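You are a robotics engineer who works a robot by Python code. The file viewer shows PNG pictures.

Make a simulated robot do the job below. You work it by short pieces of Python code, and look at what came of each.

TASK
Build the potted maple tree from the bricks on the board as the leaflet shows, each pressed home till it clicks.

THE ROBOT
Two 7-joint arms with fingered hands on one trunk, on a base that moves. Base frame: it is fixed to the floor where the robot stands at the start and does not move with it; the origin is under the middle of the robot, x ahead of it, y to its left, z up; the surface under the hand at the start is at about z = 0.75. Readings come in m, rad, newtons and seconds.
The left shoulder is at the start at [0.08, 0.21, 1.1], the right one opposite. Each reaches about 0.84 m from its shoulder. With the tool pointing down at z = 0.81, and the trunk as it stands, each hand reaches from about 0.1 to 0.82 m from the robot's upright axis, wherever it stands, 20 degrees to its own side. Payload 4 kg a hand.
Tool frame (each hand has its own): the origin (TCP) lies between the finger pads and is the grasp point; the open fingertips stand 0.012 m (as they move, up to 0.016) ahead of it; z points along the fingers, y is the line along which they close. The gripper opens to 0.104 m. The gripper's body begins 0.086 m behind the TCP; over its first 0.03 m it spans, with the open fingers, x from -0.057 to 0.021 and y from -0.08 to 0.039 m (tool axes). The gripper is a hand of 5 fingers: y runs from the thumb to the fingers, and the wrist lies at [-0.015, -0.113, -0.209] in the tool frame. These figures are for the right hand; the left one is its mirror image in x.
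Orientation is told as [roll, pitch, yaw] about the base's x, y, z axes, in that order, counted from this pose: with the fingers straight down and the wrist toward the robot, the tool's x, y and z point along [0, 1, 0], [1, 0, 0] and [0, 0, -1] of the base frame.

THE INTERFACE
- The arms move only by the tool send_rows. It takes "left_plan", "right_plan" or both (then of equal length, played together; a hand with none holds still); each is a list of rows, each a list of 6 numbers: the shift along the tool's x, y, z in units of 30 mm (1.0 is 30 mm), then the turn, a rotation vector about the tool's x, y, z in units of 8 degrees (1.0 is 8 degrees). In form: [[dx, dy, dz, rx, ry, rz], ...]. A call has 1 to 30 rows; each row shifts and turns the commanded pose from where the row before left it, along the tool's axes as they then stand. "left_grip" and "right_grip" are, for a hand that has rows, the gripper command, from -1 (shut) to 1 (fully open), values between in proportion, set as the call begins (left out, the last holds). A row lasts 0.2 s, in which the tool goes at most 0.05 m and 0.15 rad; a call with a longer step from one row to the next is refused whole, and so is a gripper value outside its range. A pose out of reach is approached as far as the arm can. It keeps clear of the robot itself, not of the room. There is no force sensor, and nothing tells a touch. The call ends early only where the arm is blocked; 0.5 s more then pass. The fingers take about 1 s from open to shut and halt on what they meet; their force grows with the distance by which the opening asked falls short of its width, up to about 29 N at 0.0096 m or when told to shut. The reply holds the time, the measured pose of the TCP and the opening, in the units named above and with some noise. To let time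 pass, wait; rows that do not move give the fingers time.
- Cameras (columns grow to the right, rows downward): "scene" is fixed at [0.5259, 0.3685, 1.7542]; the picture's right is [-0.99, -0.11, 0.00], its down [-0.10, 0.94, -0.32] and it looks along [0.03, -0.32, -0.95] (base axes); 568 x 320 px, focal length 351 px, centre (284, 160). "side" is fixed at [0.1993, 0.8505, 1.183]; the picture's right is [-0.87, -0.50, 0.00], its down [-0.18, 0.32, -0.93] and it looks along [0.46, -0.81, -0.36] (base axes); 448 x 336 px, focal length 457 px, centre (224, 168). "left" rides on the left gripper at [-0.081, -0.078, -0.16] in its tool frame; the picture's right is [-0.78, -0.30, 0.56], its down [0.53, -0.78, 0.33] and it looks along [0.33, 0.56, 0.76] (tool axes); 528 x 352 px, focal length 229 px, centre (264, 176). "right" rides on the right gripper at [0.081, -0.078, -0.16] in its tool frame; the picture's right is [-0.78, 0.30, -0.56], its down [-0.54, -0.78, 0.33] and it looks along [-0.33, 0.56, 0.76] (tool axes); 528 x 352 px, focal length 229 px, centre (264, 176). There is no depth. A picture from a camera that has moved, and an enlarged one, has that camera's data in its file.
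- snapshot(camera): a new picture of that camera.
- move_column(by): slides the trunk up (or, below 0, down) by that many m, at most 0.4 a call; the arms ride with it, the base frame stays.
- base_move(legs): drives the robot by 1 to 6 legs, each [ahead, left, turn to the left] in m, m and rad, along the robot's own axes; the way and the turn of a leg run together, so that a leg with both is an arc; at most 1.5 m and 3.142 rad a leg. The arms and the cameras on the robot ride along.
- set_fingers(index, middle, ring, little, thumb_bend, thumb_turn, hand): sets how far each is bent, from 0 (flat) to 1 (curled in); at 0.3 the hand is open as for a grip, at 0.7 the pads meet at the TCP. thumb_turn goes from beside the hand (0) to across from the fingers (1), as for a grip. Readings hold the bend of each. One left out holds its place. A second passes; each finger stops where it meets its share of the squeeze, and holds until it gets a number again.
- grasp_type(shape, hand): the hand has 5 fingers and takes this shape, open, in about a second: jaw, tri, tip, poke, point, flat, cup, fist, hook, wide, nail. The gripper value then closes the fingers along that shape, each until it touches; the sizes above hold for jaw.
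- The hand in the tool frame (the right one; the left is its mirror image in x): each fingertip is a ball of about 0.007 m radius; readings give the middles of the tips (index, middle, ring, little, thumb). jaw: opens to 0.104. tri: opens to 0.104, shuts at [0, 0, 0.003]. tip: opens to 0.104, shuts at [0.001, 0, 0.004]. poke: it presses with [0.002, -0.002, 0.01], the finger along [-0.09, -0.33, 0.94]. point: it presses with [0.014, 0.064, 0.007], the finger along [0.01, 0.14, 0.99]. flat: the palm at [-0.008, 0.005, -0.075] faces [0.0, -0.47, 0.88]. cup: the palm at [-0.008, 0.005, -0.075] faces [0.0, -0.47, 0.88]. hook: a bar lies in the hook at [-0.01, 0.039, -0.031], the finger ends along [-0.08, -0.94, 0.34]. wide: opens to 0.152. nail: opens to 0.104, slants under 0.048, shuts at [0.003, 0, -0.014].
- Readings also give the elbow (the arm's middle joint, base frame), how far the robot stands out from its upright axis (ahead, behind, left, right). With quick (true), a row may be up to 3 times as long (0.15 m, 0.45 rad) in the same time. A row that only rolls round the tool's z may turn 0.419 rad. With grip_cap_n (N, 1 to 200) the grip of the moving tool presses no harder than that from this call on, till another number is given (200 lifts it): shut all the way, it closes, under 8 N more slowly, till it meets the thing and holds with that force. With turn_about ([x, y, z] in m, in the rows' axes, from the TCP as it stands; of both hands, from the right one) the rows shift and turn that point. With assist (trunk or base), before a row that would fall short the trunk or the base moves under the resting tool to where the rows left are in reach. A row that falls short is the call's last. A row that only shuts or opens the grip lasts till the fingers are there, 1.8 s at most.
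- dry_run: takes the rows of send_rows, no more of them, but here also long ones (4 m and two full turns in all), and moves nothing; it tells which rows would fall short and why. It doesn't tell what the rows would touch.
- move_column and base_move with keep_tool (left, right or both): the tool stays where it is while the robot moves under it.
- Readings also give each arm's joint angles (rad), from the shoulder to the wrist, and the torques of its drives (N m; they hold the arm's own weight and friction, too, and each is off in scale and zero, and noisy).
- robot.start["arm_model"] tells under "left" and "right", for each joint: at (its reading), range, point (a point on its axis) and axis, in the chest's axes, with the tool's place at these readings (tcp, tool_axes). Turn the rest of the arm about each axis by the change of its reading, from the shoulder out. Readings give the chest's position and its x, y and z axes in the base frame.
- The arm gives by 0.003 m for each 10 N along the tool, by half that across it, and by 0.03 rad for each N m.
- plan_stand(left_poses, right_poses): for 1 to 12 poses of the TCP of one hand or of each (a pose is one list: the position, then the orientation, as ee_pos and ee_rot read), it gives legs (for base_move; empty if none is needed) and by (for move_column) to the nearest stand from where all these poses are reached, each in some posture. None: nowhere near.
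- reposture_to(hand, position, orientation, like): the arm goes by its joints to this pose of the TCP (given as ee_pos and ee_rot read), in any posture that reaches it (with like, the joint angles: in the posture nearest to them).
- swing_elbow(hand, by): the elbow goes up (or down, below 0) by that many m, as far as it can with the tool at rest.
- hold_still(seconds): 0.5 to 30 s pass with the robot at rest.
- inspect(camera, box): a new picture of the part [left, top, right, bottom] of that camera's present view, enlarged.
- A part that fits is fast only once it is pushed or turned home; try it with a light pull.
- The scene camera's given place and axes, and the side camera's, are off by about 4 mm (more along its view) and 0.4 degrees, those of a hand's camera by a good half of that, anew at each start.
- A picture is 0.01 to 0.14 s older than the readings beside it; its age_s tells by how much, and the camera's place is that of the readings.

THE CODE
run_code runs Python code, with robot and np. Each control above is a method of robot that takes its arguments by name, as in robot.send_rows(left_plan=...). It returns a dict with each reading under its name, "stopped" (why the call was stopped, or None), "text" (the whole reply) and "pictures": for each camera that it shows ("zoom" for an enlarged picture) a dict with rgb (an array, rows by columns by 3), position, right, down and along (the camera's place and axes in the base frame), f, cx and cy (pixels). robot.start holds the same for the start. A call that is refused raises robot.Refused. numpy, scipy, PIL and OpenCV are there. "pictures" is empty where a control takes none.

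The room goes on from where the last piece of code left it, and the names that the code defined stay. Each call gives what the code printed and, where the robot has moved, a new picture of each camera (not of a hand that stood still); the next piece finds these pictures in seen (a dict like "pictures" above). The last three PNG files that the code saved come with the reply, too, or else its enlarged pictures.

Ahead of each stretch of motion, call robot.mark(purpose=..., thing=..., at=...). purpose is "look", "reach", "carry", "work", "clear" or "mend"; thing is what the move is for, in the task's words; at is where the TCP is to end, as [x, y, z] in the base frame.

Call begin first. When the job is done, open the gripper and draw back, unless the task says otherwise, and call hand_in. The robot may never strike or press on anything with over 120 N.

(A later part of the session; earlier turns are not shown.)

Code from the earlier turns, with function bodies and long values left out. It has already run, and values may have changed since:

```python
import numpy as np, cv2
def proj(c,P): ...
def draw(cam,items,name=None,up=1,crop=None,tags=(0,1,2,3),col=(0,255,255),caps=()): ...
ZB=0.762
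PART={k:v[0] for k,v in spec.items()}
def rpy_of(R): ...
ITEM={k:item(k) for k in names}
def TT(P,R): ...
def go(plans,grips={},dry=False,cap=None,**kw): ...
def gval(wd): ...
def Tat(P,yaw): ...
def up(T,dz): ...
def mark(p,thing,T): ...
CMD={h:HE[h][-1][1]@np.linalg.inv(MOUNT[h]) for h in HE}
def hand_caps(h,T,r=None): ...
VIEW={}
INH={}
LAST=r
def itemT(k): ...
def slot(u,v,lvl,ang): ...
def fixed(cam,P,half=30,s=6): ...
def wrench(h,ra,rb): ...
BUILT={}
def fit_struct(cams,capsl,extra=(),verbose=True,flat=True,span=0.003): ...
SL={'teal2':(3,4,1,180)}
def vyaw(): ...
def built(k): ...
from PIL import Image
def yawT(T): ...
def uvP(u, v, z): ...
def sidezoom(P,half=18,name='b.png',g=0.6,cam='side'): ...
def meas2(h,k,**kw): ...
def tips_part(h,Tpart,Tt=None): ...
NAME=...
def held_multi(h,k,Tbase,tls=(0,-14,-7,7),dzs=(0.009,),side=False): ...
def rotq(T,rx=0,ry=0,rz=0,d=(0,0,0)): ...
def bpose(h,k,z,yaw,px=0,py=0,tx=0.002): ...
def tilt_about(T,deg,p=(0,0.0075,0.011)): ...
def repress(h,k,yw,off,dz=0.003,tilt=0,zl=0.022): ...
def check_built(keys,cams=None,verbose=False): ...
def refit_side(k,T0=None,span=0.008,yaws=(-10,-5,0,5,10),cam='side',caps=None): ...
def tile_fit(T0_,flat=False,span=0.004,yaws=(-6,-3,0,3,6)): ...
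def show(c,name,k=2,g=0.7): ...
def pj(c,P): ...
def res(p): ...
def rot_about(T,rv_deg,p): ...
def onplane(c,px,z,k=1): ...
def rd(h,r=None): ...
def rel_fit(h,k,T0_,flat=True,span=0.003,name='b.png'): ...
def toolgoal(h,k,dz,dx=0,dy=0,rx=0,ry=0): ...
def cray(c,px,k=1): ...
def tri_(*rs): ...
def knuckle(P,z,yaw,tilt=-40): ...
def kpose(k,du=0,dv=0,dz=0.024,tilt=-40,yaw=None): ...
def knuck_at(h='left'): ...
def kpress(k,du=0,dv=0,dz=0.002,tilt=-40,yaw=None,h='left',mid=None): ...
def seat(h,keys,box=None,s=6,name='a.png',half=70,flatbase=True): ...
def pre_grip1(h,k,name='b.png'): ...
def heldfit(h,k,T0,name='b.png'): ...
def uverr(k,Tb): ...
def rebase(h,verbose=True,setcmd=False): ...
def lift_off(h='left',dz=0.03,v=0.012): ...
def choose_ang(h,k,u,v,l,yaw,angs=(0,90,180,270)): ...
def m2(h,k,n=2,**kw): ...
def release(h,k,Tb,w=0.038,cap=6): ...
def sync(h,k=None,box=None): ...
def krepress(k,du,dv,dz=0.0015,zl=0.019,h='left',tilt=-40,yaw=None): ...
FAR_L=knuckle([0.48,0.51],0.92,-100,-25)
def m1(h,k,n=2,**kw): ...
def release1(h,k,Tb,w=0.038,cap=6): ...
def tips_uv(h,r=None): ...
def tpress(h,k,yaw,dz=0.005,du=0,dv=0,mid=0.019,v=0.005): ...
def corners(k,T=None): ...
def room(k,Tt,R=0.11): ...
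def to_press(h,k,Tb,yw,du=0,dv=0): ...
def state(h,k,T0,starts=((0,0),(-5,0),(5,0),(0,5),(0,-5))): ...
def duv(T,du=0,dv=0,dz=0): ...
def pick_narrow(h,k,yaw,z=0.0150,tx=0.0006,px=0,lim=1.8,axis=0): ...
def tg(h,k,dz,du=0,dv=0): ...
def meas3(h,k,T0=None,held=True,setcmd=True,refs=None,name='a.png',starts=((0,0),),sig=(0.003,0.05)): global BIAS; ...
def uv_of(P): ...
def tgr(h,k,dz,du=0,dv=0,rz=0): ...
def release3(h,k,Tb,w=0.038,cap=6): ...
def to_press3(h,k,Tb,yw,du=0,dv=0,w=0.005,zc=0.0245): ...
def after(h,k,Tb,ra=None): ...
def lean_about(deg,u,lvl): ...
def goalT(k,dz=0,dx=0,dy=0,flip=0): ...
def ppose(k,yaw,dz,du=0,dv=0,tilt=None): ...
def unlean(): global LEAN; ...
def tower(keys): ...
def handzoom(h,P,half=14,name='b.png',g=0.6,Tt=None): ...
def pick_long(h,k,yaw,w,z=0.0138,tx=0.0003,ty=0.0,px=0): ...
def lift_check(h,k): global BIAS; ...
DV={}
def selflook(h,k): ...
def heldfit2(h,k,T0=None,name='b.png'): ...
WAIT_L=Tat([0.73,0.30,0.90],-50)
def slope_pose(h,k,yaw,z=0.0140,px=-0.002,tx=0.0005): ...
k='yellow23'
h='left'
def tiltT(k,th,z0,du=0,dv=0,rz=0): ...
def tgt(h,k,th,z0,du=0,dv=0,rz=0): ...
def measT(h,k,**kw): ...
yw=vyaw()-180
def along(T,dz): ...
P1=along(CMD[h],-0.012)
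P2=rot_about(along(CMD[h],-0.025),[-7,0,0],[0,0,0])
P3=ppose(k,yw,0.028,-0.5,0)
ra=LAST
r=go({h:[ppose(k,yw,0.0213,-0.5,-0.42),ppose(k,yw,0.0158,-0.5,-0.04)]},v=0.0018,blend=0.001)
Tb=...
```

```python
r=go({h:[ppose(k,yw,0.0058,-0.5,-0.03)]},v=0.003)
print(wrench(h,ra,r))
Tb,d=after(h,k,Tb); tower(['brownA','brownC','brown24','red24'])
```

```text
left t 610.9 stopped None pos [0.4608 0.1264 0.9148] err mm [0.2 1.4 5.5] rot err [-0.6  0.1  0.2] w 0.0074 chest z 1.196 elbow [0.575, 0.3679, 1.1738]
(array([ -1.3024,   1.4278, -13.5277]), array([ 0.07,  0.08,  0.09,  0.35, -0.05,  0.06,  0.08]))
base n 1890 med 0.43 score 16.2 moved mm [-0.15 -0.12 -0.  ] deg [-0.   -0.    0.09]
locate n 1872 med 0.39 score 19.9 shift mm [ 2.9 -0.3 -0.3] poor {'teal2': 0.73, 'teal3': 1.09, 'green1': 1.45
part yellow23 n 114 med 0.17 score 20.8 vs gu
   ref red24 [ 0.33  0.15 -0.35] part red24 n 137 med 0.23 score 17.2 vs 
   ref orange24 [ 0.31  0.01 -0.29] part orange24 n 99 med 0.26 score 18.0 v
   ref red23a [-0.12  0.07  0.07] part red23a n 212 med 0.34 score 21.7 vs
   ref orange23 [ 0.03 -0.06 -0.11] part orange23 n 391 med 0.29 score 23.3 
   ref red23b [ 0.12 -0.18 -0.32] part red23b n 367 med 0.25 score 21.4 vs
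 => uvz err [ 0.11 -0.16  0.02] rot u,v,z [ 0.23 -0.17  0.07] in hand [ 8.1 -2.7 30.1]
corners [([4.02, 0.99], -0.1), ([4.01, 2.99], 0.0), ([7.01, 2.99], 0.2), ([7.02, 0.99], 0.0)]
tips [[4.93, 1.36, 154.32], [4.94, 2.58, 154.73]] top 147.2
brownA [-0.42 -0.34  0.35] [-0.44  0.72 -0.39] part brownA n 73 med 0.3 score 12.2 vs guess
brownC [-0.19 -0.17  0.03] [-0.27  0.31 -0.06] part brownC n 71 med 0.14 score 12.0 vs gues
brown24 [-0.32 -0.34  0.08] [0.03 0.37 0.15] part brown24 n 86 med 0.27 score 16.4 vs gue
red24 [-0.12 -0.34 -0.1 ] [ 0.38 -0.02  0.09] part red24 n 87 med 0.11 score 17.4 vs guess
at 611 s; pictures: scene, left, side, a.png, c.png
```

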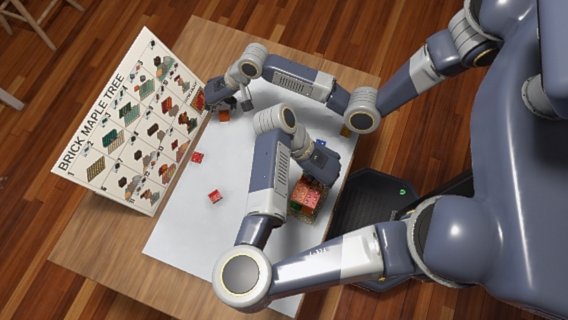

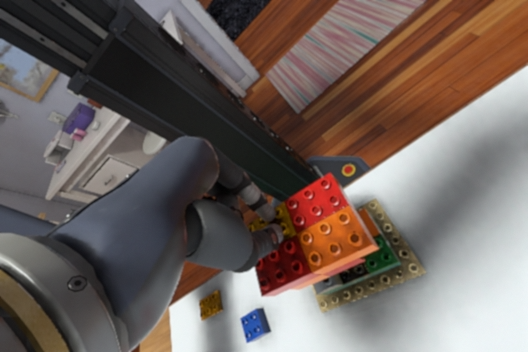

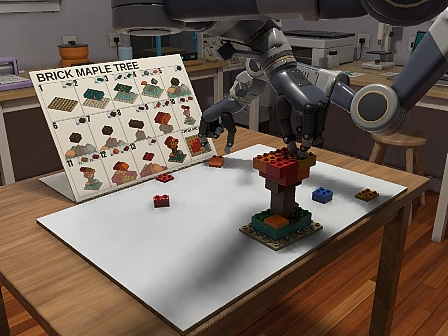

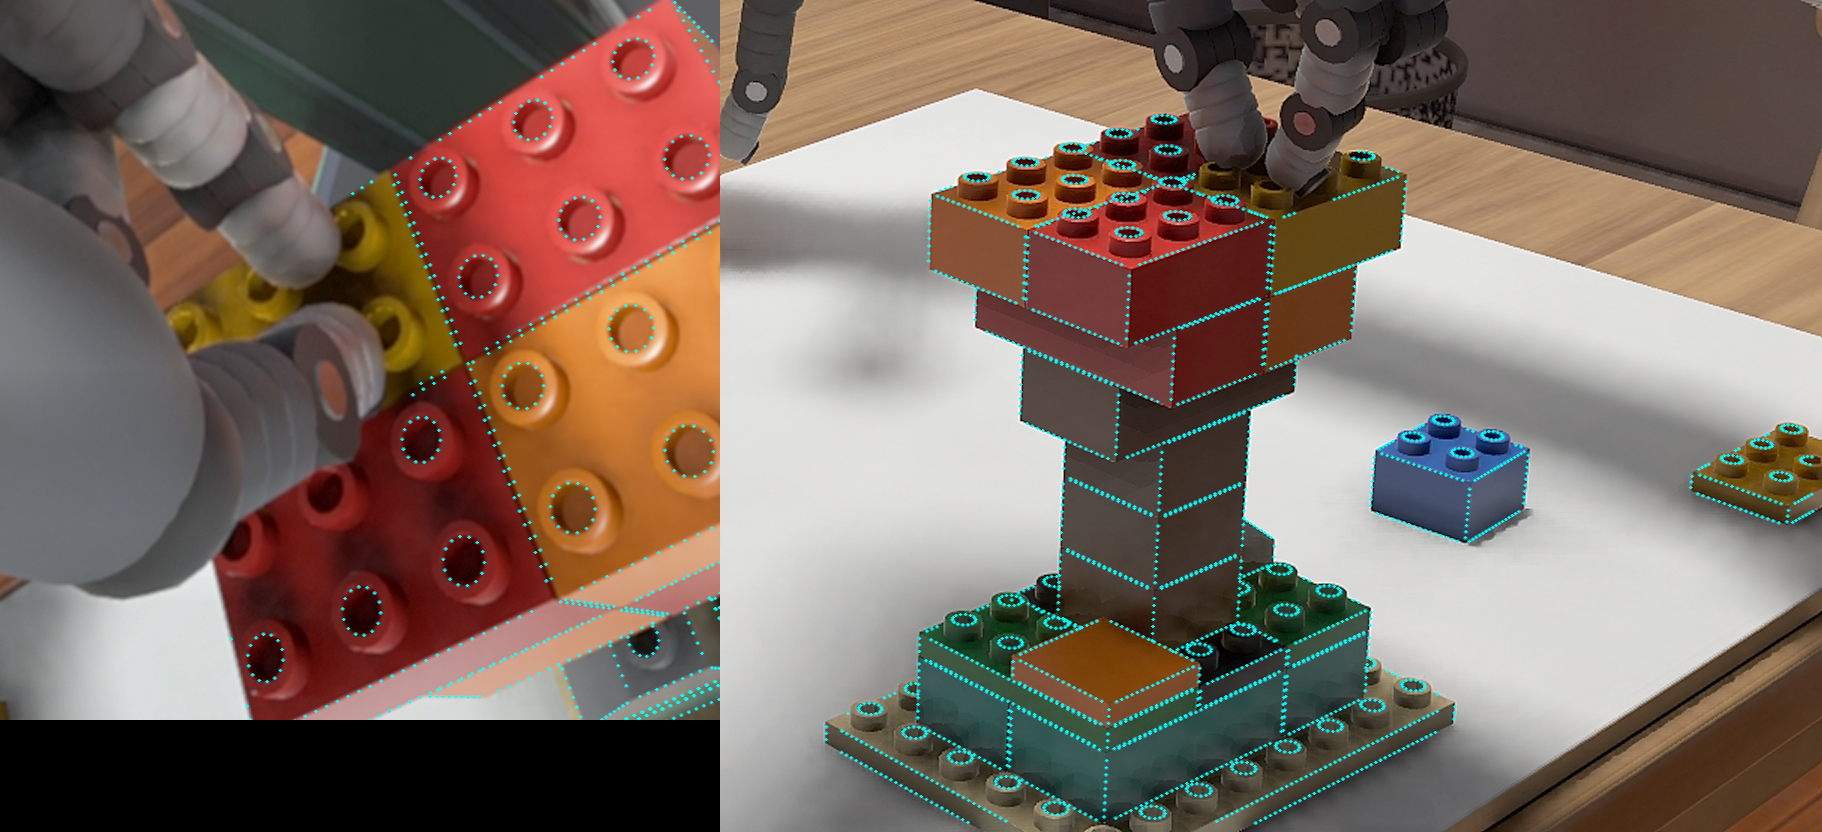

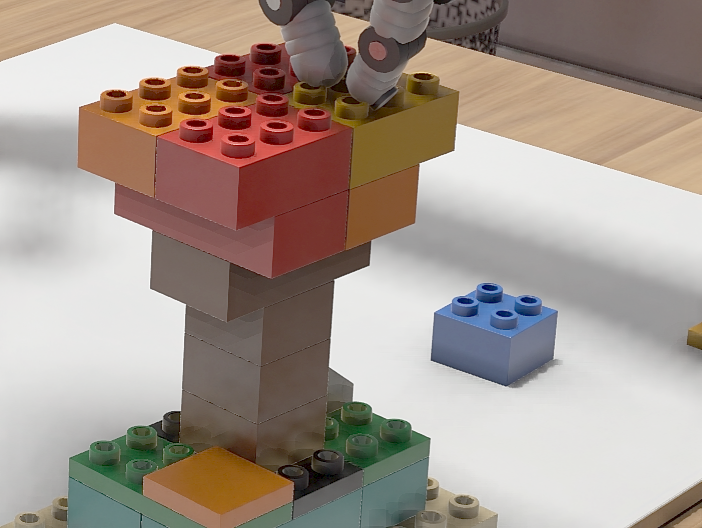

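```python
built('yellow23')
print(list(BUILT))
print('FAR_L',FAR_L[:3,3],np.degrees(rpy_of(FAR_L[:3,:3])).round(1),'WAIT_L',WAIT_L[:3,3],np.degrees(rpy_of(WAIT_L[:3,:3])).round(1))
print(PART['redplate'],PART['oslope'],PART['rslope'])
z1=robot.inspect(camera='side',box=[62,128,222,200])['pictures']['zoom']['rgb']
z2=robot.inspect(camera='side',box=[100,135,180,195])['pictures']['zoom']['rgb']
z3=robot.inspect(camera='scene',box=[130,60,230,220])['pictures']['zoom']['rgb']
Image.fromarray(z1).resize((z1.shape[1]*3,z1.shape[0]*3),Image.LANCZOS).save('a.png')
Image.fromarray(z2).resize((z2.shape[1]*2,z2.shape[0]*2),Image.LANCZOS).save('c.png')
h='right';k='oslope'
C0=CMD[h].copy()
tp_=selflook(h,k)
cf=VIEW[h];c=proj(cf,itemT(k)[:3,3]); draw(cf,[ITEM[j] for j in ITEM if j not in BUILT],caps=hand_caps(h,CMD[h]),up=0.8,name='b.png')
```

```text
['teal2', 'teal1', 'teal3', 'black', 'green1', 'green2', 'tile', 'gslope', 'brownA', 'brownB', 'brownC', 'brown24', 'red24', 'orange24', 'red23a', 'orange23', 'red23b', 'yellow23']
FAR_L [0.4698 0.4576 0.9206] [   0.  -25. -100.] WAIT_L [0.73 0.3  0.9 ] [  0.   0. -50.]
(2, 2, 'plate') (2, 2, 'slope') (2, 2, 'slope')
locate n 296 med 0.17 score 23.4 shift mm [ 1.7 -0.6 -0.4] poor {}
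 tool by vision [ 0.7596 -0.0989  0.8017] [ 0.16 -0.14 12.47] vs cmd mm [-0.15  1.62 -0.53] [ 0.19 -0.1  -0.03]
right [[-0.6, -26.3, 41.0], [-1.1, 26.4, 42.6]]
at 611 s; pictures: a.png, c.png, b.png
```

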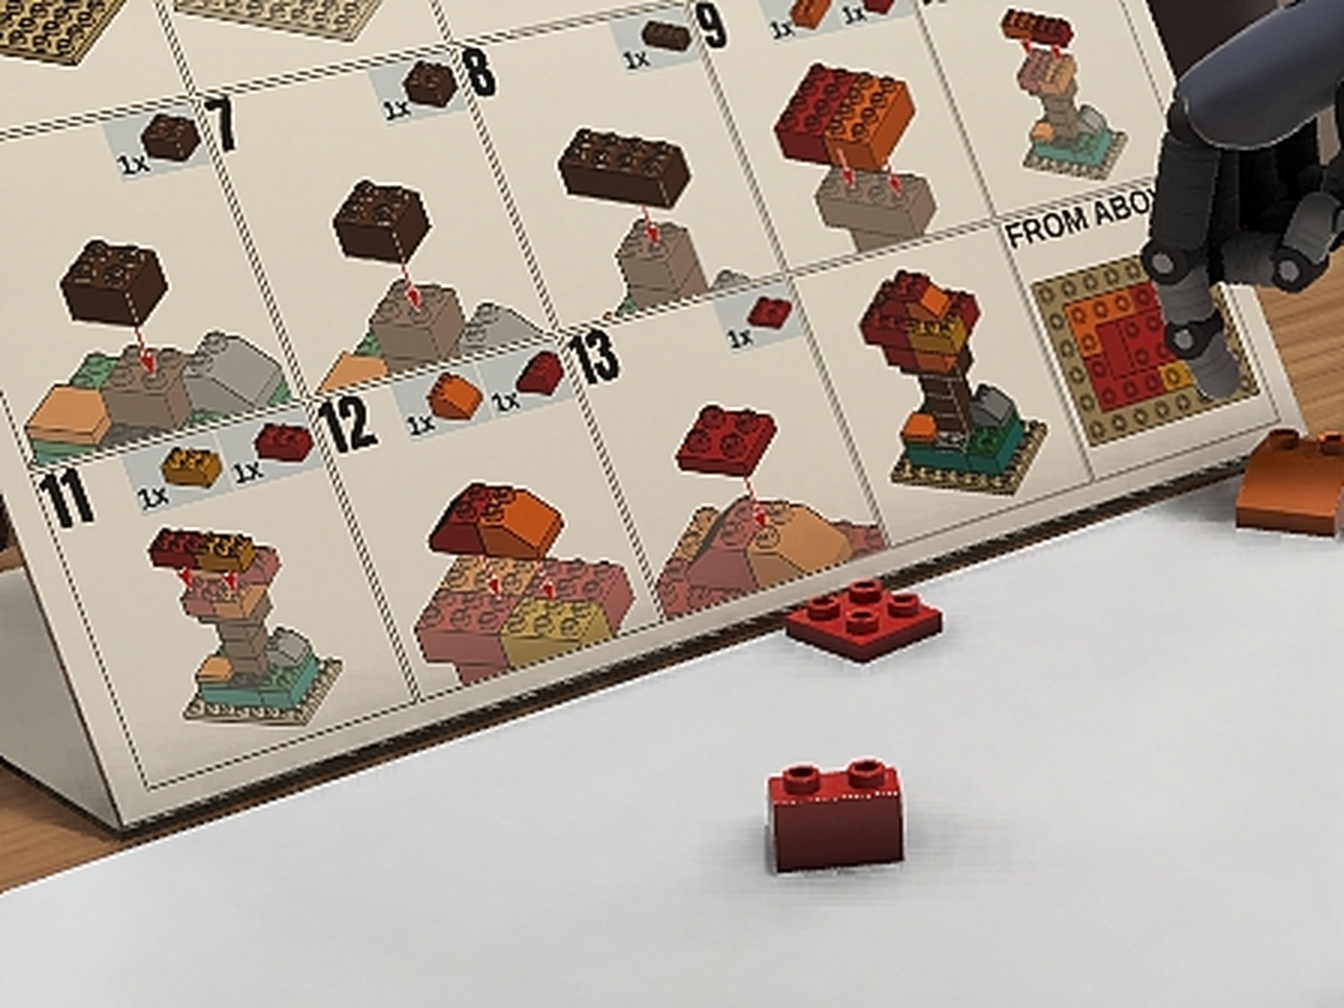

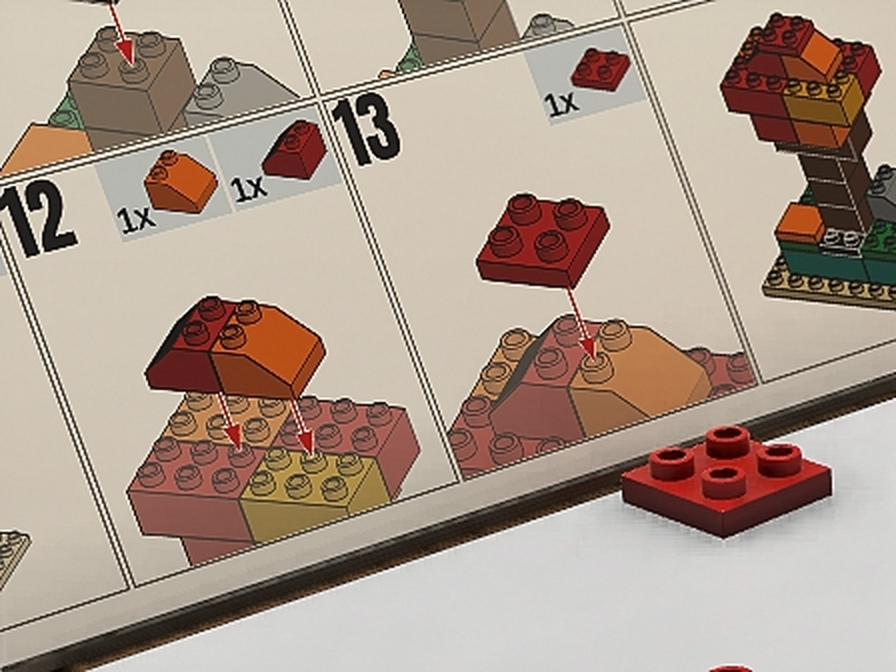

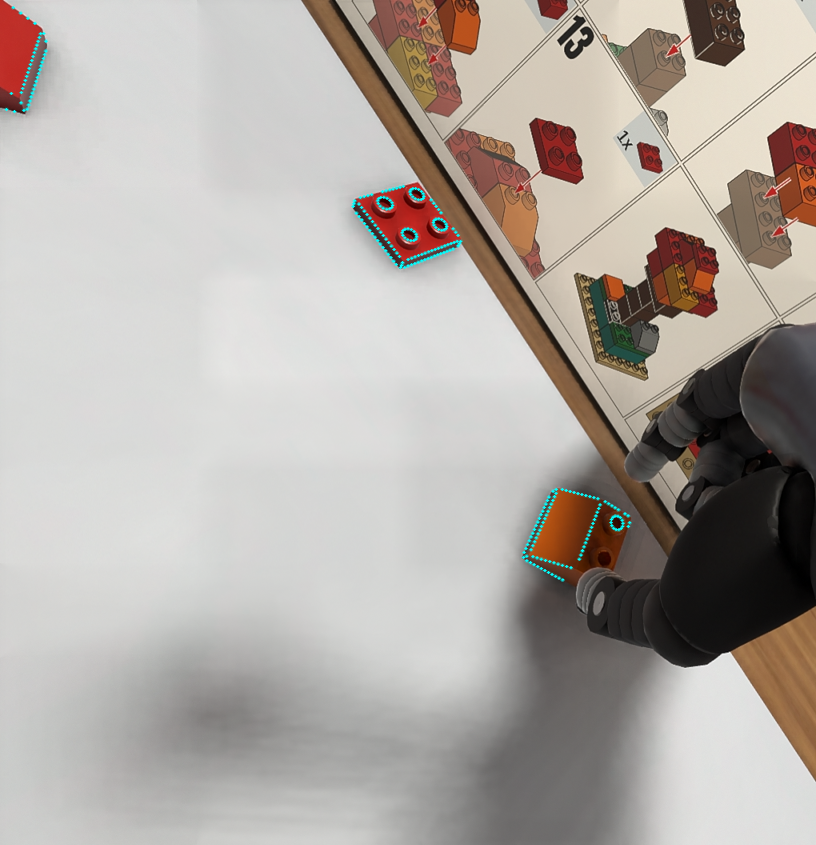

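```python
h='right';k='oslope'
ypk=yawT(itemT(k))-90
Tq=slope_pose(h,k,ypk)
print(ypk,Tq[:3,3])
L1=up(CMD['left'],0.014);L2=up(CMD['left'],0.048)
mark('reach',NAME[k],Tq)
r=go({'left':[L1,L2],h:[up(Tq,0.018),Tq]},v=0.009,blend=0.003)
tp_=selflook(h,k)
```

```text
12.473845925138633 [ 0.7598 -0.1005  0.7703]
left t 612.5 stopped None pos [0.4608 0.1257 0.958 ] err mm [0.2 0.7 0.7] rot err [-0.7 -0.   0.1] w 0.0056 chest z 1.198 elbow [0.5758, 0.3734, 1.2]
right t 612.5 stopped None pos [ 0.7601 -0.1012  0.7709] err mm [ 0.3 -0.7  0.6] rot err [0.1 0.1 0.1] w 0.0378 chest z 1.198 elbow [0.3548, -0.0641, 0.9579]
locate n 234 med 0.17 score 23.7 shift mm [ 2.3 -0.3  0.3] poor {}
 tool by vision [ 0.7602 -0.1016  0.7697] [ 0.18  0.09 12.44] vs cmd mm [ 0.38 -1.07 -0.54] [ 0.16  0.12 -0.03]
right [[-3.3, -26.2, 8.9], [-3.8, 26.5, 10.7]]
at 613 s; pictures: scene, right, left, side, 7426_zoom.png, 7427_zoom.png, 7428_zoom.png
```

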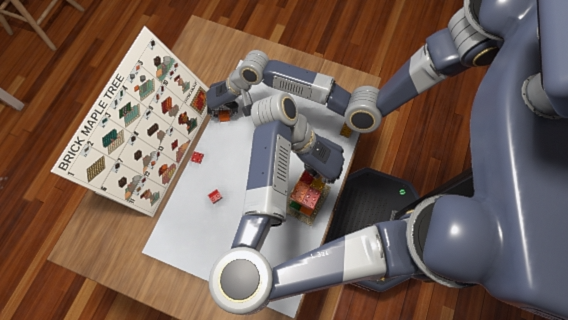

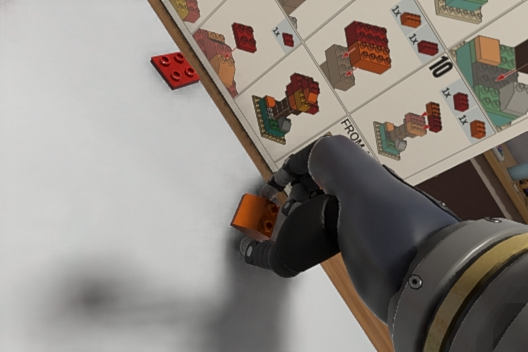

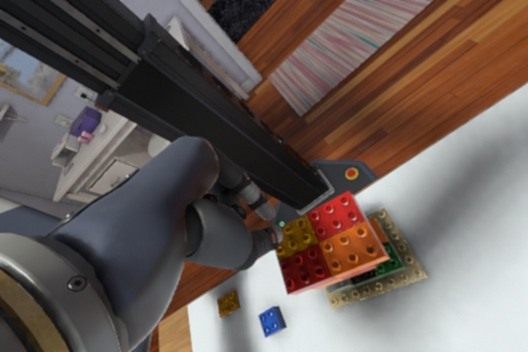

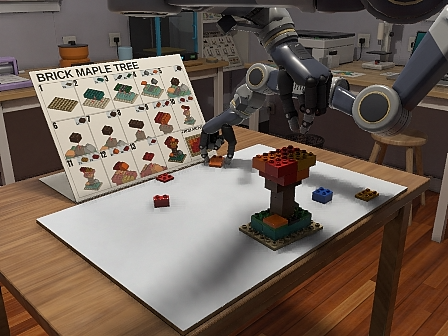

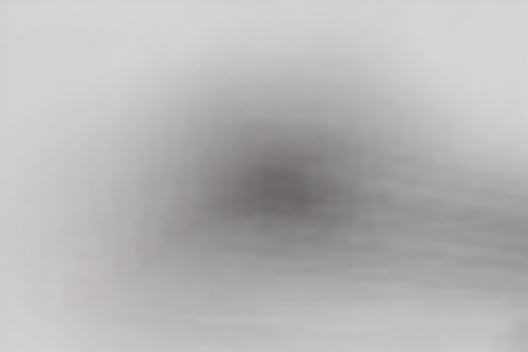

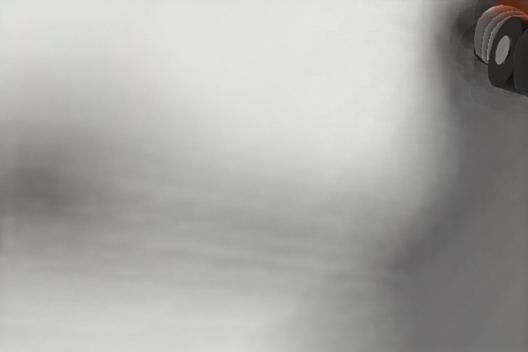

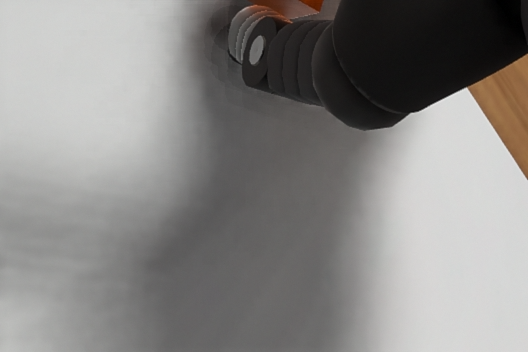

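```python
T0=itemT(k).copy()
Tq=slope_pose(h,k,ypk,z=0.0150,px=-0.0024)
r=go({h:[Tq]},grips={h:gval(0.025)},cap=6,n=2)
print(r['right_gripper_width'],np.array(r['right_fingertips'])[[0,4]])
Tb=heldfit(h,k,T0)
DV[h]=CMD[h]@np.linalg.inv(rd(h,LAST))
SL[k]=(5,3,23,0)
BIAS=np.zeros(3)
G0_=tg(h,k,0.003); print(np.degrees(rpy_of(G0_[:3,:3])).round(1),G0_[:3,3],(goalT(k)[2,3]-ZB)*1e3)
print('part +x in uv',goalT(k)[:3,0]@slot(0,0,0,0)[:3,:3])
```

```text
right t 613.4 stopped None pos [ 0.7609 -0.1018  0.7707] err mm [ 1.  -0.9 -0.6] rot err [-0.5  0.  -0.1] w 0.028 chest z 1.198 elbow [0.3555, -0.0639, 0.9598]
0.028 [[ 0.0008  0.0195  0.0037]
 [ 0.0001 -0.0224  0.0031]]
locate n 146 med 0.14 score 24.7 shift mm [0.8 0.8 0.8] poor {}
 tool by vision [ 0.7589 -0.1015  0.7716] [-0.6   0.3  12.28] vs cmd mm [-0.93 -0.65  0.35] [-0.65  0.17 -0.2 ]
 part oslope n 72 med 0.17 score 22.6 vs guess mm [-2.62 -0.31  2.66] deg [-0.77  0.85 -0.36] sd/px [0.3  0.19 0.52]
 in hand [ 3.7 -1.7 12.7] z-ZB 2.7 tilt [0.9 0.8] tips [[-2.9, -21.1, 9.2], [-3.7, 20.8, 9.3]]
[ -0.   -0.7 160.4] [0.4756 0.1233 0.9191] 147.2001588148193
part +x in uv [ 1. -0.  0.]
at 613 s; pictures: scene, right, side, b.png
```

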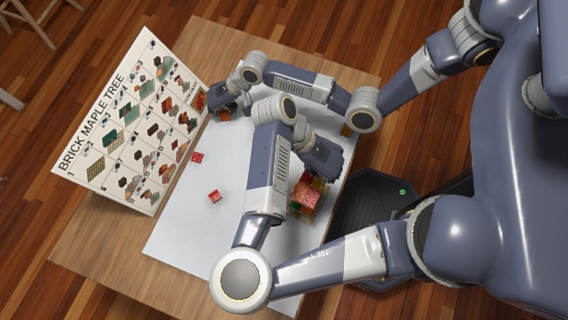

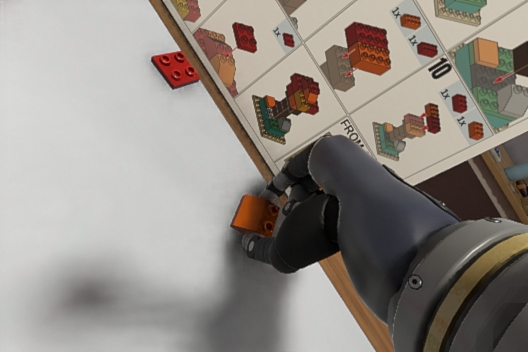

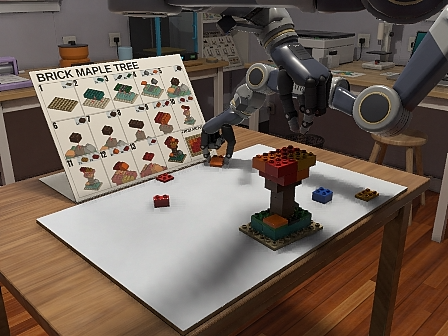

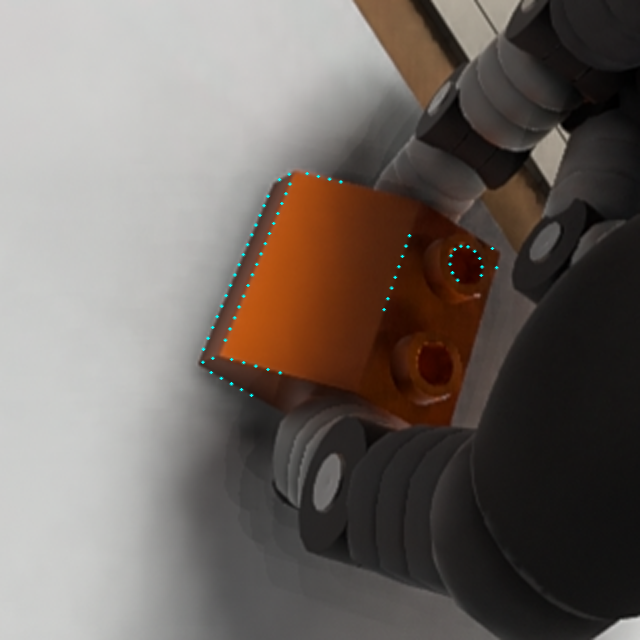

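```python
La=up(CMD['left'],0.035)
Lb=Tat([0.47,0.24,1.01],-175)
mark('carry',NAME[k],tg(h,k,0.003))
r=go({'left':[La,Lb,FAR_L]},dry=True,v=0.022,w=0.10)
r=go({'left':[La,Lb,FAR_L],h:[up(CMD[h],0.010),up(CMD[h],0.04)]},v=0.022,w=0.10)
print(r[h+'_gripper_width'],r[h+'_fingertips'][0],r[h+'_fingertips'][4])
Tb=heldfit(h,k,CMD[h]@INH[h])
cs=fixed('side',uvP(4,3,0.075),62,5)
fit_struct([cs],[[]]); print(itemT('base')[:2,3],vyaw())
sidezoom(uvP(4,3,0.08),half=58,name='c.png',g=0.5)
```

```text
23 rows; every row is in reach
left fingertips at the last pose, as now bent (base frame): [[0.465, 0.449, 0.923], [0.481, 0.48, 0.963], [0.498, 0.485, 0.969], [0.509, 0.488, 0.974], [0.47, 0.468, 0.914]]
left t 619.2 stopped None pos [0.4706 0.458  0.9185] err mm [ 0.9  0.4 -2.1] rot err [-0.3 -0.1  0.3] w 0.0056 chest z 1.1997 elbow [0.2562, 0.5849, 1.2087]
right t 619.2 stopped None pos [ 0.7594 -0.1009  0.8101] err mm [ 0.4  0.7 -1.5] rot err [ 0.2 -0.2  0.1] w 0.0279 chest z 1.1997 elbow [0.3626, -0.0595, 0.9624]
0.0279 [0.0008, 0.0195, 0.0037] [0.0001, -0.0224, 0.0031]
locate n 194 med 0.14 score 24.7 shift mm [ 1.2 -0.1  1. ] poor {}
 tool by vision [ 0.7589 -0.1005  0.811 ] [-0.55  0.28 12.4 ] vs cmd mm [-0.    1.08 -0.61] [ 0.05 -0.01  0.12]
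 part oslope n 72 med 0.11 score 20.2 vs guess mm [-0.06  1.23 -0.48] deg [0.01 0.43 0.02] sd/px [0.3  0.21 0.53]
 in hand [ 3.9 -1.7 12.5] z-ZB 42.2 tilt [1.3 0.8] tips [[-3.0, -21.1, 9.3], [-3.9, 20.8, 9.0]]
 base n 2239 med 0.41 score 17.9 moved mm [ 0.71 -0.33 -0.  ] deg [-0.   -0.   -2.17]
[0.482 0.134] -21.97219246885824
at 619 s; pictures: scene, right, left, side, b.png, c.png
```

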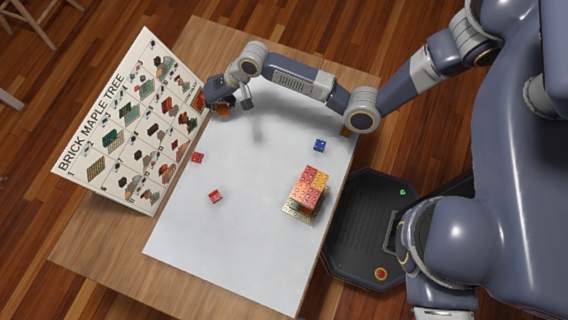

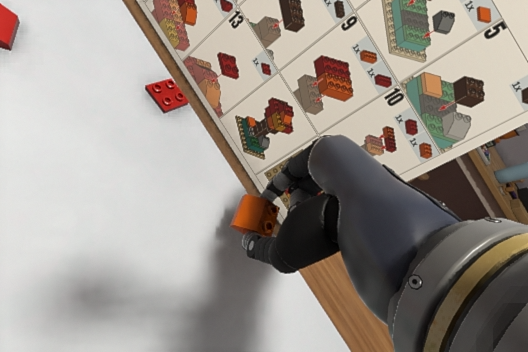

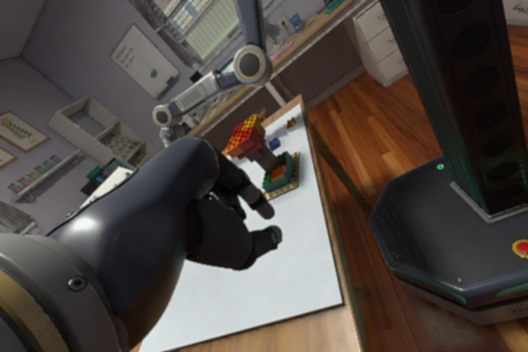

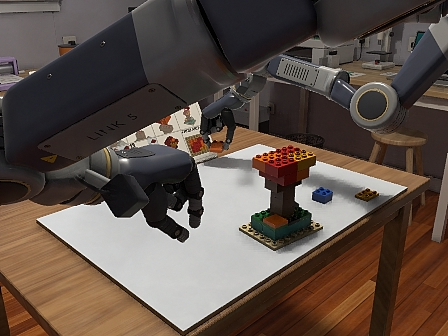

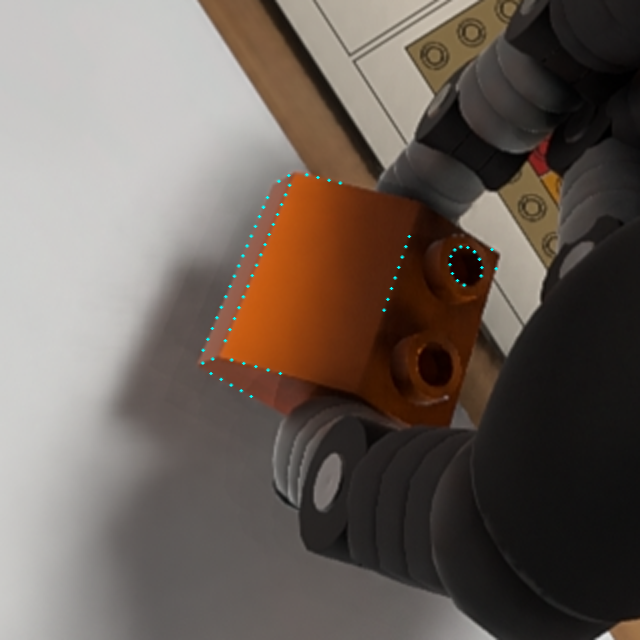

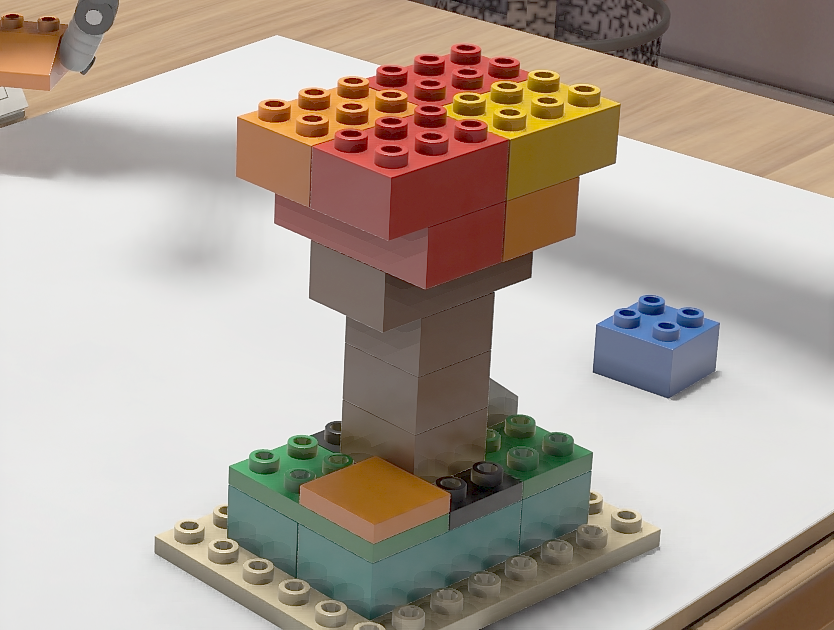

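```python
W1=Tat([0.74,-0.08,0.885],28);W2=Tat([0.655,-0.005,0.965],100);W3=Tat([0.56,0.065,0.98],150);W4=tg(h,k,0.048)
print(W4[:3,3],np.degrees(rpy_of(W4[:3,:3])))
r=go({h:[W1,W2,W3,W4]},dry=True,v=0.024,w=0.11)
r=go({h:[W1,W2,W3,W4,tg(h,k,-0.01)]},dry=True,v=0.03,w=0.13)
print(LAST['right_joint angles'])
```

```text
[0.4761 0.1233 0.964 ] [ -0.0795  -1.1306 158.2872]
29 rows; every row is in reach
right fingertips at the last pose, as now bent (base frame): [[0.454, 0.131, 0.963], [0.478, 0.129, 1.026], [0.488, 0.144, 1.032], [0.493, 0.155, 1.038], [0.493, 0.115, 0.963]]
26 rows; every row is in reach
right fingertips at the last pose, as now bent (base frame): [[0.454, 0.131, 0.905], [0.478, 0.13, 0.968], [0.487, 0.144, 0.974], [0.493, 0.155, 0.98], [0.493, 0.116, 0.906]]
[-0.524, 0.726, 0.588, 1.087, -0.089, -1.133, -0.508]
at 619 s; pictures: scene, side
```

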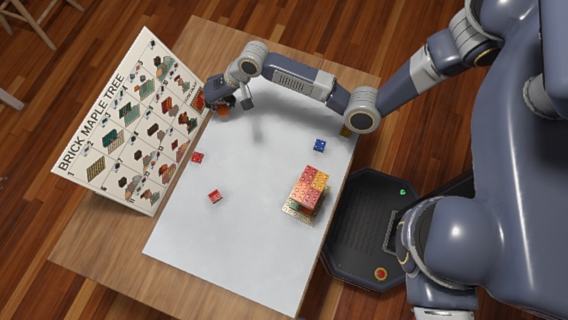

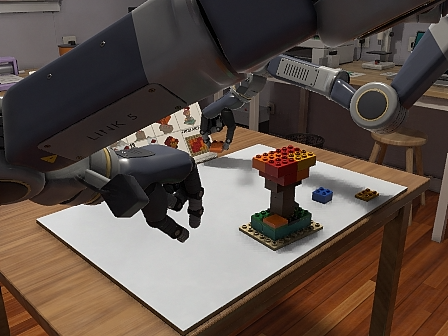

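```python
mark('carry',NAME[k],tg(h,k,0.003))
r=go({h:[W1,W2,W3,W4]},v=0.024,w=0.11)
e=(DV[h]@rd(h,LAST))[:3,3]-W4[:3,3]; print('reading off by',e*1e3)
if np.linalg.norm(e)<0.009 and not r['stopped']:
    r=go({h:[tg(h,k,0.015)]},v=0.008)
Tb,d=measT(h,k,refs=['red23b','orange23','red23a','yellow23'])
```

```text
right t 625.5 stopped None pos [0.4749 0.1223 0.962 ] err mm [-1.1 -1.  -2. ] rot err [ 0.1 -0.1  0.1] w 0.0294 chest z 1.2 elbow [0.4671, -0.1757, 1.1014]
reading off by [-2.1224  0.3006 -1.041 ]
right t 627.0 stopped None pos [0.4749 0.1233 0.9307] err mm [-1.1 -0.  -0.3] rot err [ 0.4 -0.   0.2] w 0.0294 chest z 1.2 elbow [0.4594, -0.1757, 1.0834]
base n 2107 med 0.4 score 17.0 moved mm [ 0.01 -0.   -0.  ] deg [-0.   -0.    0.02]
locate n 1746 med 0.3 score 18.4 shift mm [ 5.5 -3.6 -1.4] poor {}
part oslope n 154 med 0.24 score 21.3 vs gues
   ref red23b [-0.87 -0.96  0.28] part red23b n 199 med 0.23 score 18.2 vs
   ref orange23 [-0.13 -0.06 -0.07] part orange23 n 209 med 0.18 score 22.6 
   ref red23a [0.1  0.15 0.15] part red23a n 243 med 0.25 score 20.4 vs
   ref yellow23 [ 0.09  0.02 -0.06] part yellow23 n 274 med 0.15 score 22.0 
 => uvz err [ 0.61 -1.16 14.13] rot u,v,z [-1.23  0.7   0.69] in hand [ 3.3 -1.7 12.5]
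 bottom corners vs nominal [('RB', [0.41, -0.97, 13.59]), ('RF', [0.8, -0.96, 14.27]), ('LF', [0.81, -1.35, 14.67]), ('LB', [0.42, -1.36, 13.98])]
 tips [[4.86, 1.64, 172.2], [4.87, 4.3, 170.26]]
at 627 s; pictures: scene, right, side, a.png
```

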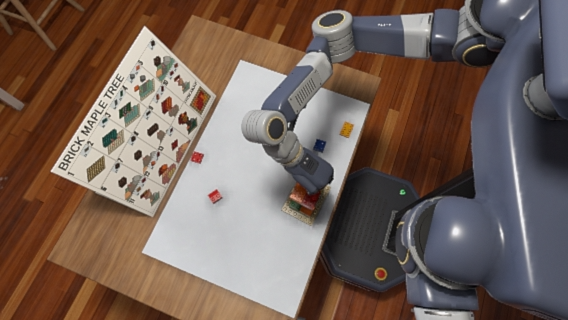

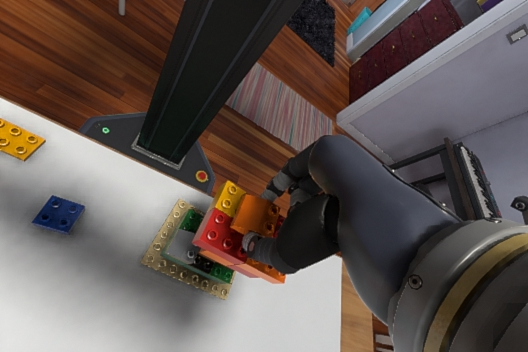

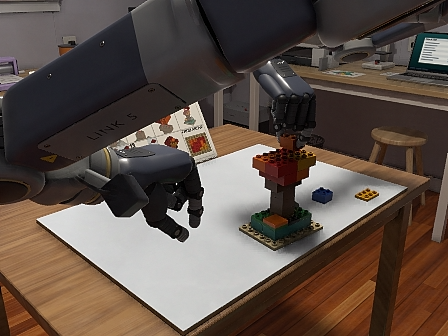

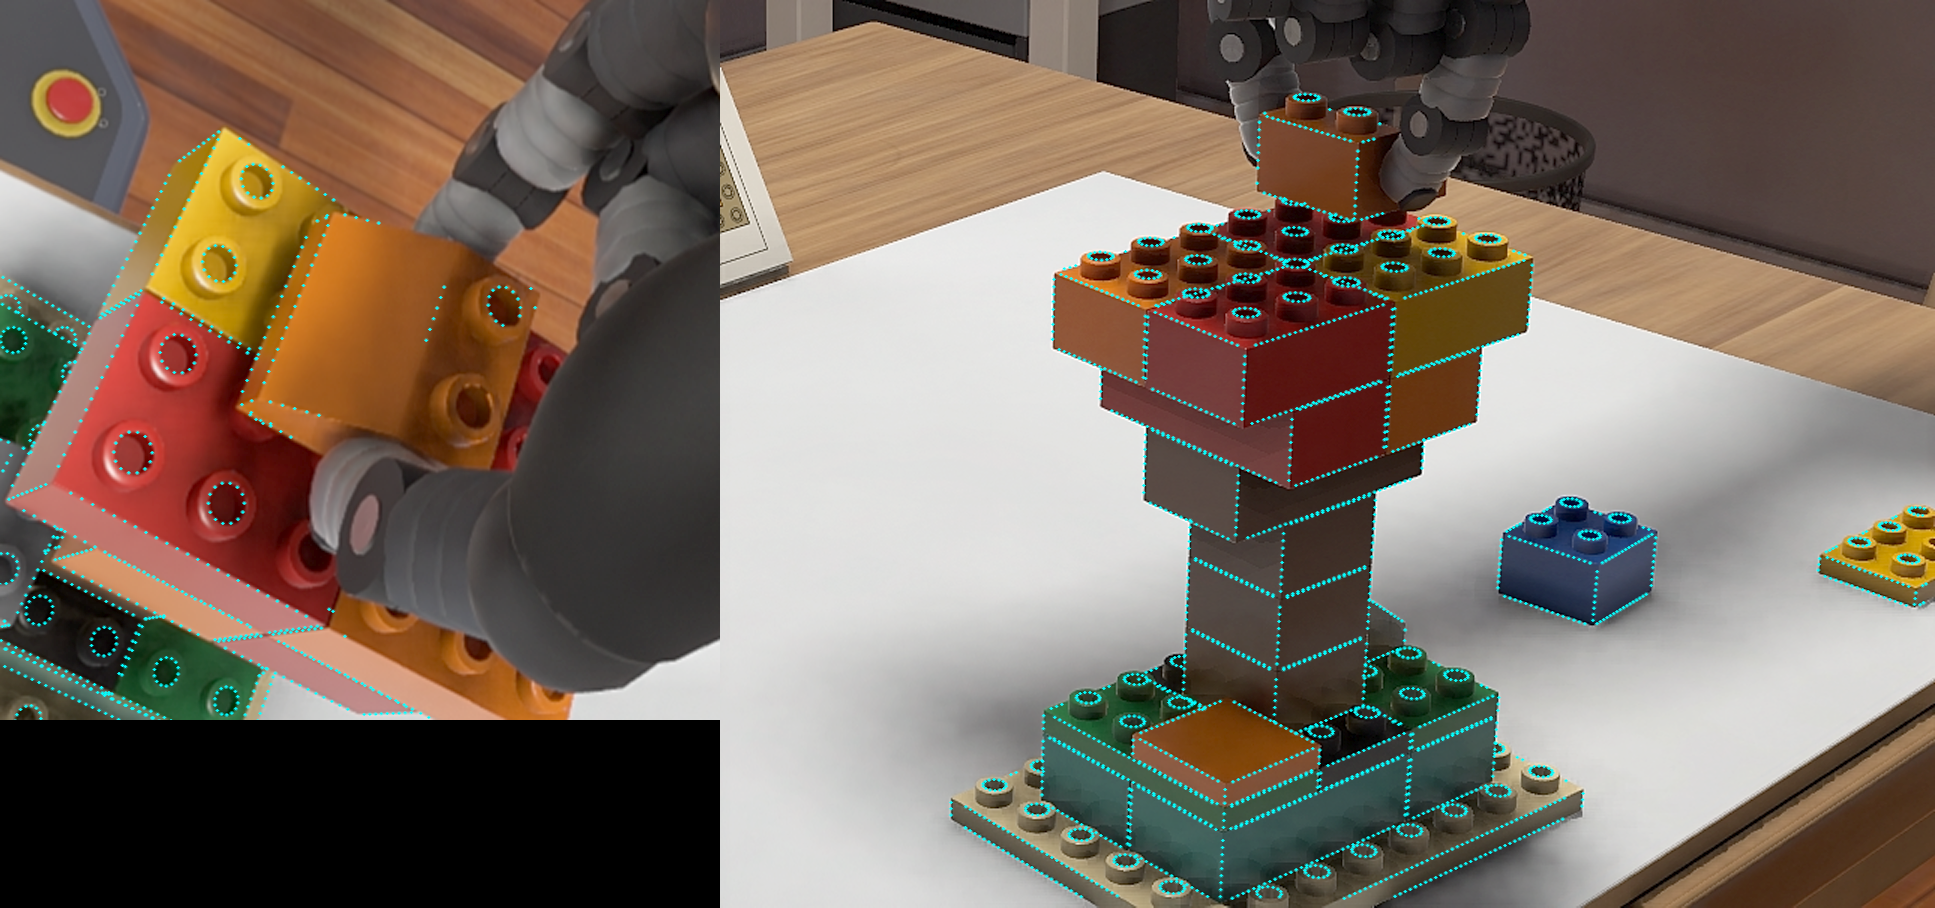

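```python
r=go({h:[tg(h,k,0.0085),tg(h,k,0.0065)]},v=0.003,blend=0.001)
RF=['orange23','red23a','yellow23']
Tb,d=measT(h,k,refs=RF)
```

```text
right t 628.3 stopped None pos [0.4768 0.1241 0.9213] err mm [ 1.   1.2 -1.3] rot err [-0.1 -0.2 -0.3] w 0.0294 chest z 1.2 elbow [0.4576, -0.1751, 1.0829]
base n 2015 med 0.4 score 16.4 moved mm [-0.  0. -0.] deg [-0. -0.  0.]
locate n 1696 med 0.3 score 18.3 shift mm [ 5.2 -2.7 -1.5] poor {'teal2': 0.91}
part oslope n 154 med 0.26 score 21.0 vs gues
   ref orange23 [-0.12 -0.03 -0.08] part orange23 n 176 med 0.2 score 21.8 v
   ref red23a [0.08 0.17 0.16] part red23a n 178 med 0.26 score 19.0 vs
   ref yellow23 [ 0.07 -0.05 -0.1 ] part yellow23 n 243 med 0.14 score 21.5 
 => uvz err [-0.27  0.3   5.7 ] rot u,v,z [-0.12  0.14 -0.42] in hand [ 3.2 -1.6 12.6]
 bottom corners vs nominal [('RB', [-0.15, 0.18, 5.63]), ('RF', [-0.38, 0.19, 5.69]), ('LF', [-0.38, 0.42, 5.77]), ('LB', [-0.15, 0.42, 5.71])]
 tips [[4.78, 1.72, 163.27], [4.84, 4.39, 162.24]]
at 628 s; pictures: scene, right, side, a.png
```

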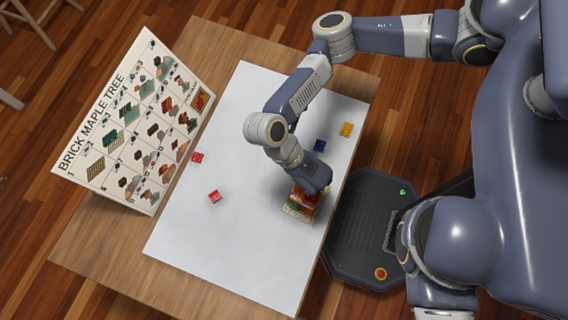

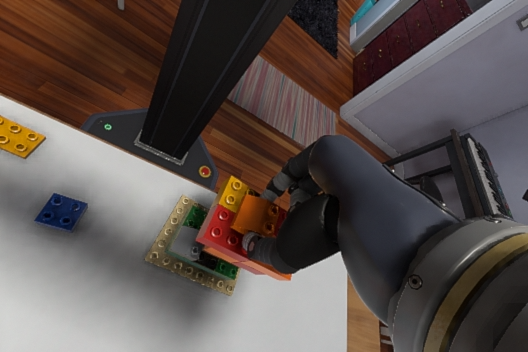

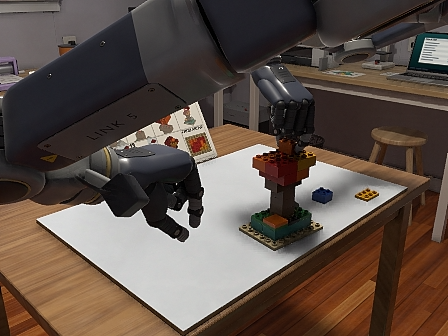

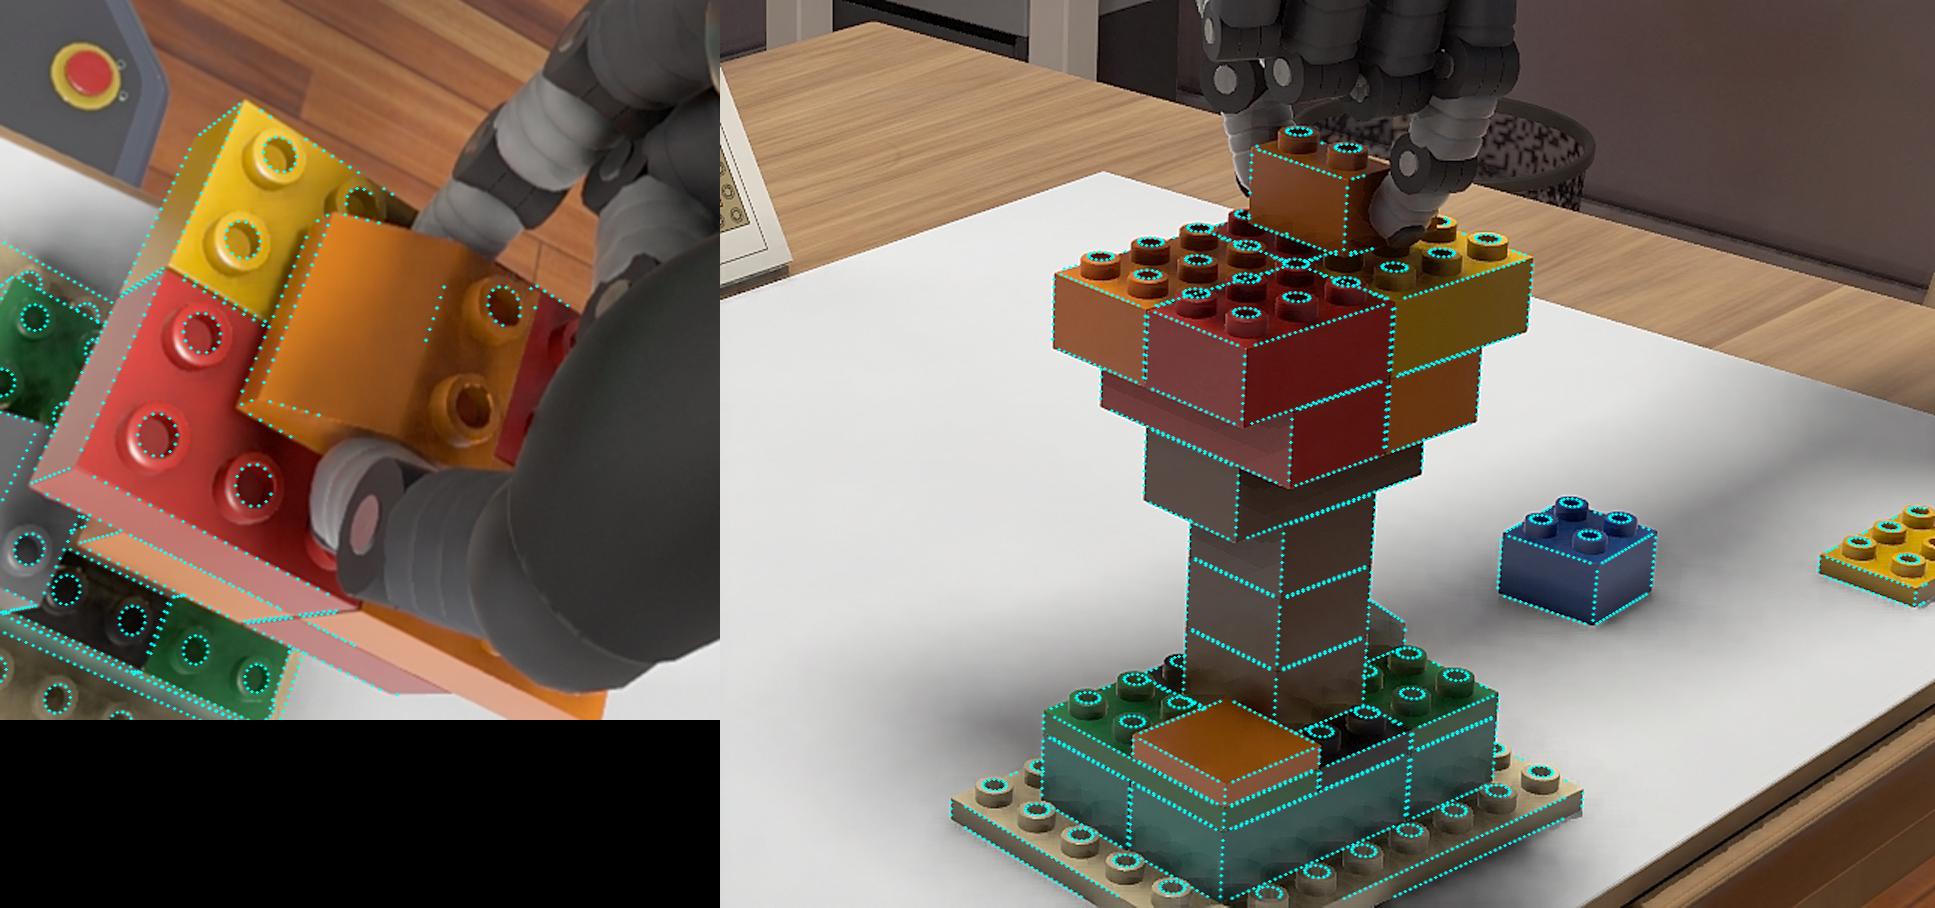

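```python
r=go({h:[tg(h,k,0.0028,-0.0001,0.0001)]},v=0.0015,n=3)
Tb,d=measT(h,k,refs=RF)
```

```text
right t 629.2 stopped None pos [0.4765 0.1234 0.9204] err mm [0.6 0.6 1.6] rot err [-0.1 -0.1  0.1] w 0.0296 chest z 1.2 elbow [0.4587, -0.1728, 1.0792]
base n 1981 med 0.4 score 16.4 moved mm [-0.02  0.02 -0.  ] deg [-0.   -0.   -0.01]
locate n 1713 med 0.3 score 18.3 shift mm [ 5.6 -3.6 -1.3] poor {'teal2': 1.1}
part oslope n 151 med 0.26 score 19.8 vs gues
   ref orange23 [-0.12 -0.06 -0.09] part orange23 n 174 med 0.19 score 22.8 
   ref red23a [0.09 0.18 0.19] part red23a n 165 med 0.26 score 18.5 vs
   ref yellow23 [ 0.05 -0.08 -0.12] part yellow23 n 225 med 0.14 score 21.5 
 => uvz err [-0.15  0.02  3.49] rot u,v,z [-0.07 -0.51  0.32] in hand [ 3.4 -1.8 12.2]
 bottom corners vs nominal [('RB', [-0.24, 0.11, 3.61]), ('RF', [-0.06, 0.11, 3.65]), ('LF', [-0.06, -0.07, 3.36]), ('LB', [-0.24, -0.07, 3.33])]
 tips [[4.79, 1.69, 160.62], [4.82, 4.35, 159.56]]
at 629 s; pictures: scene, side, a.png
```

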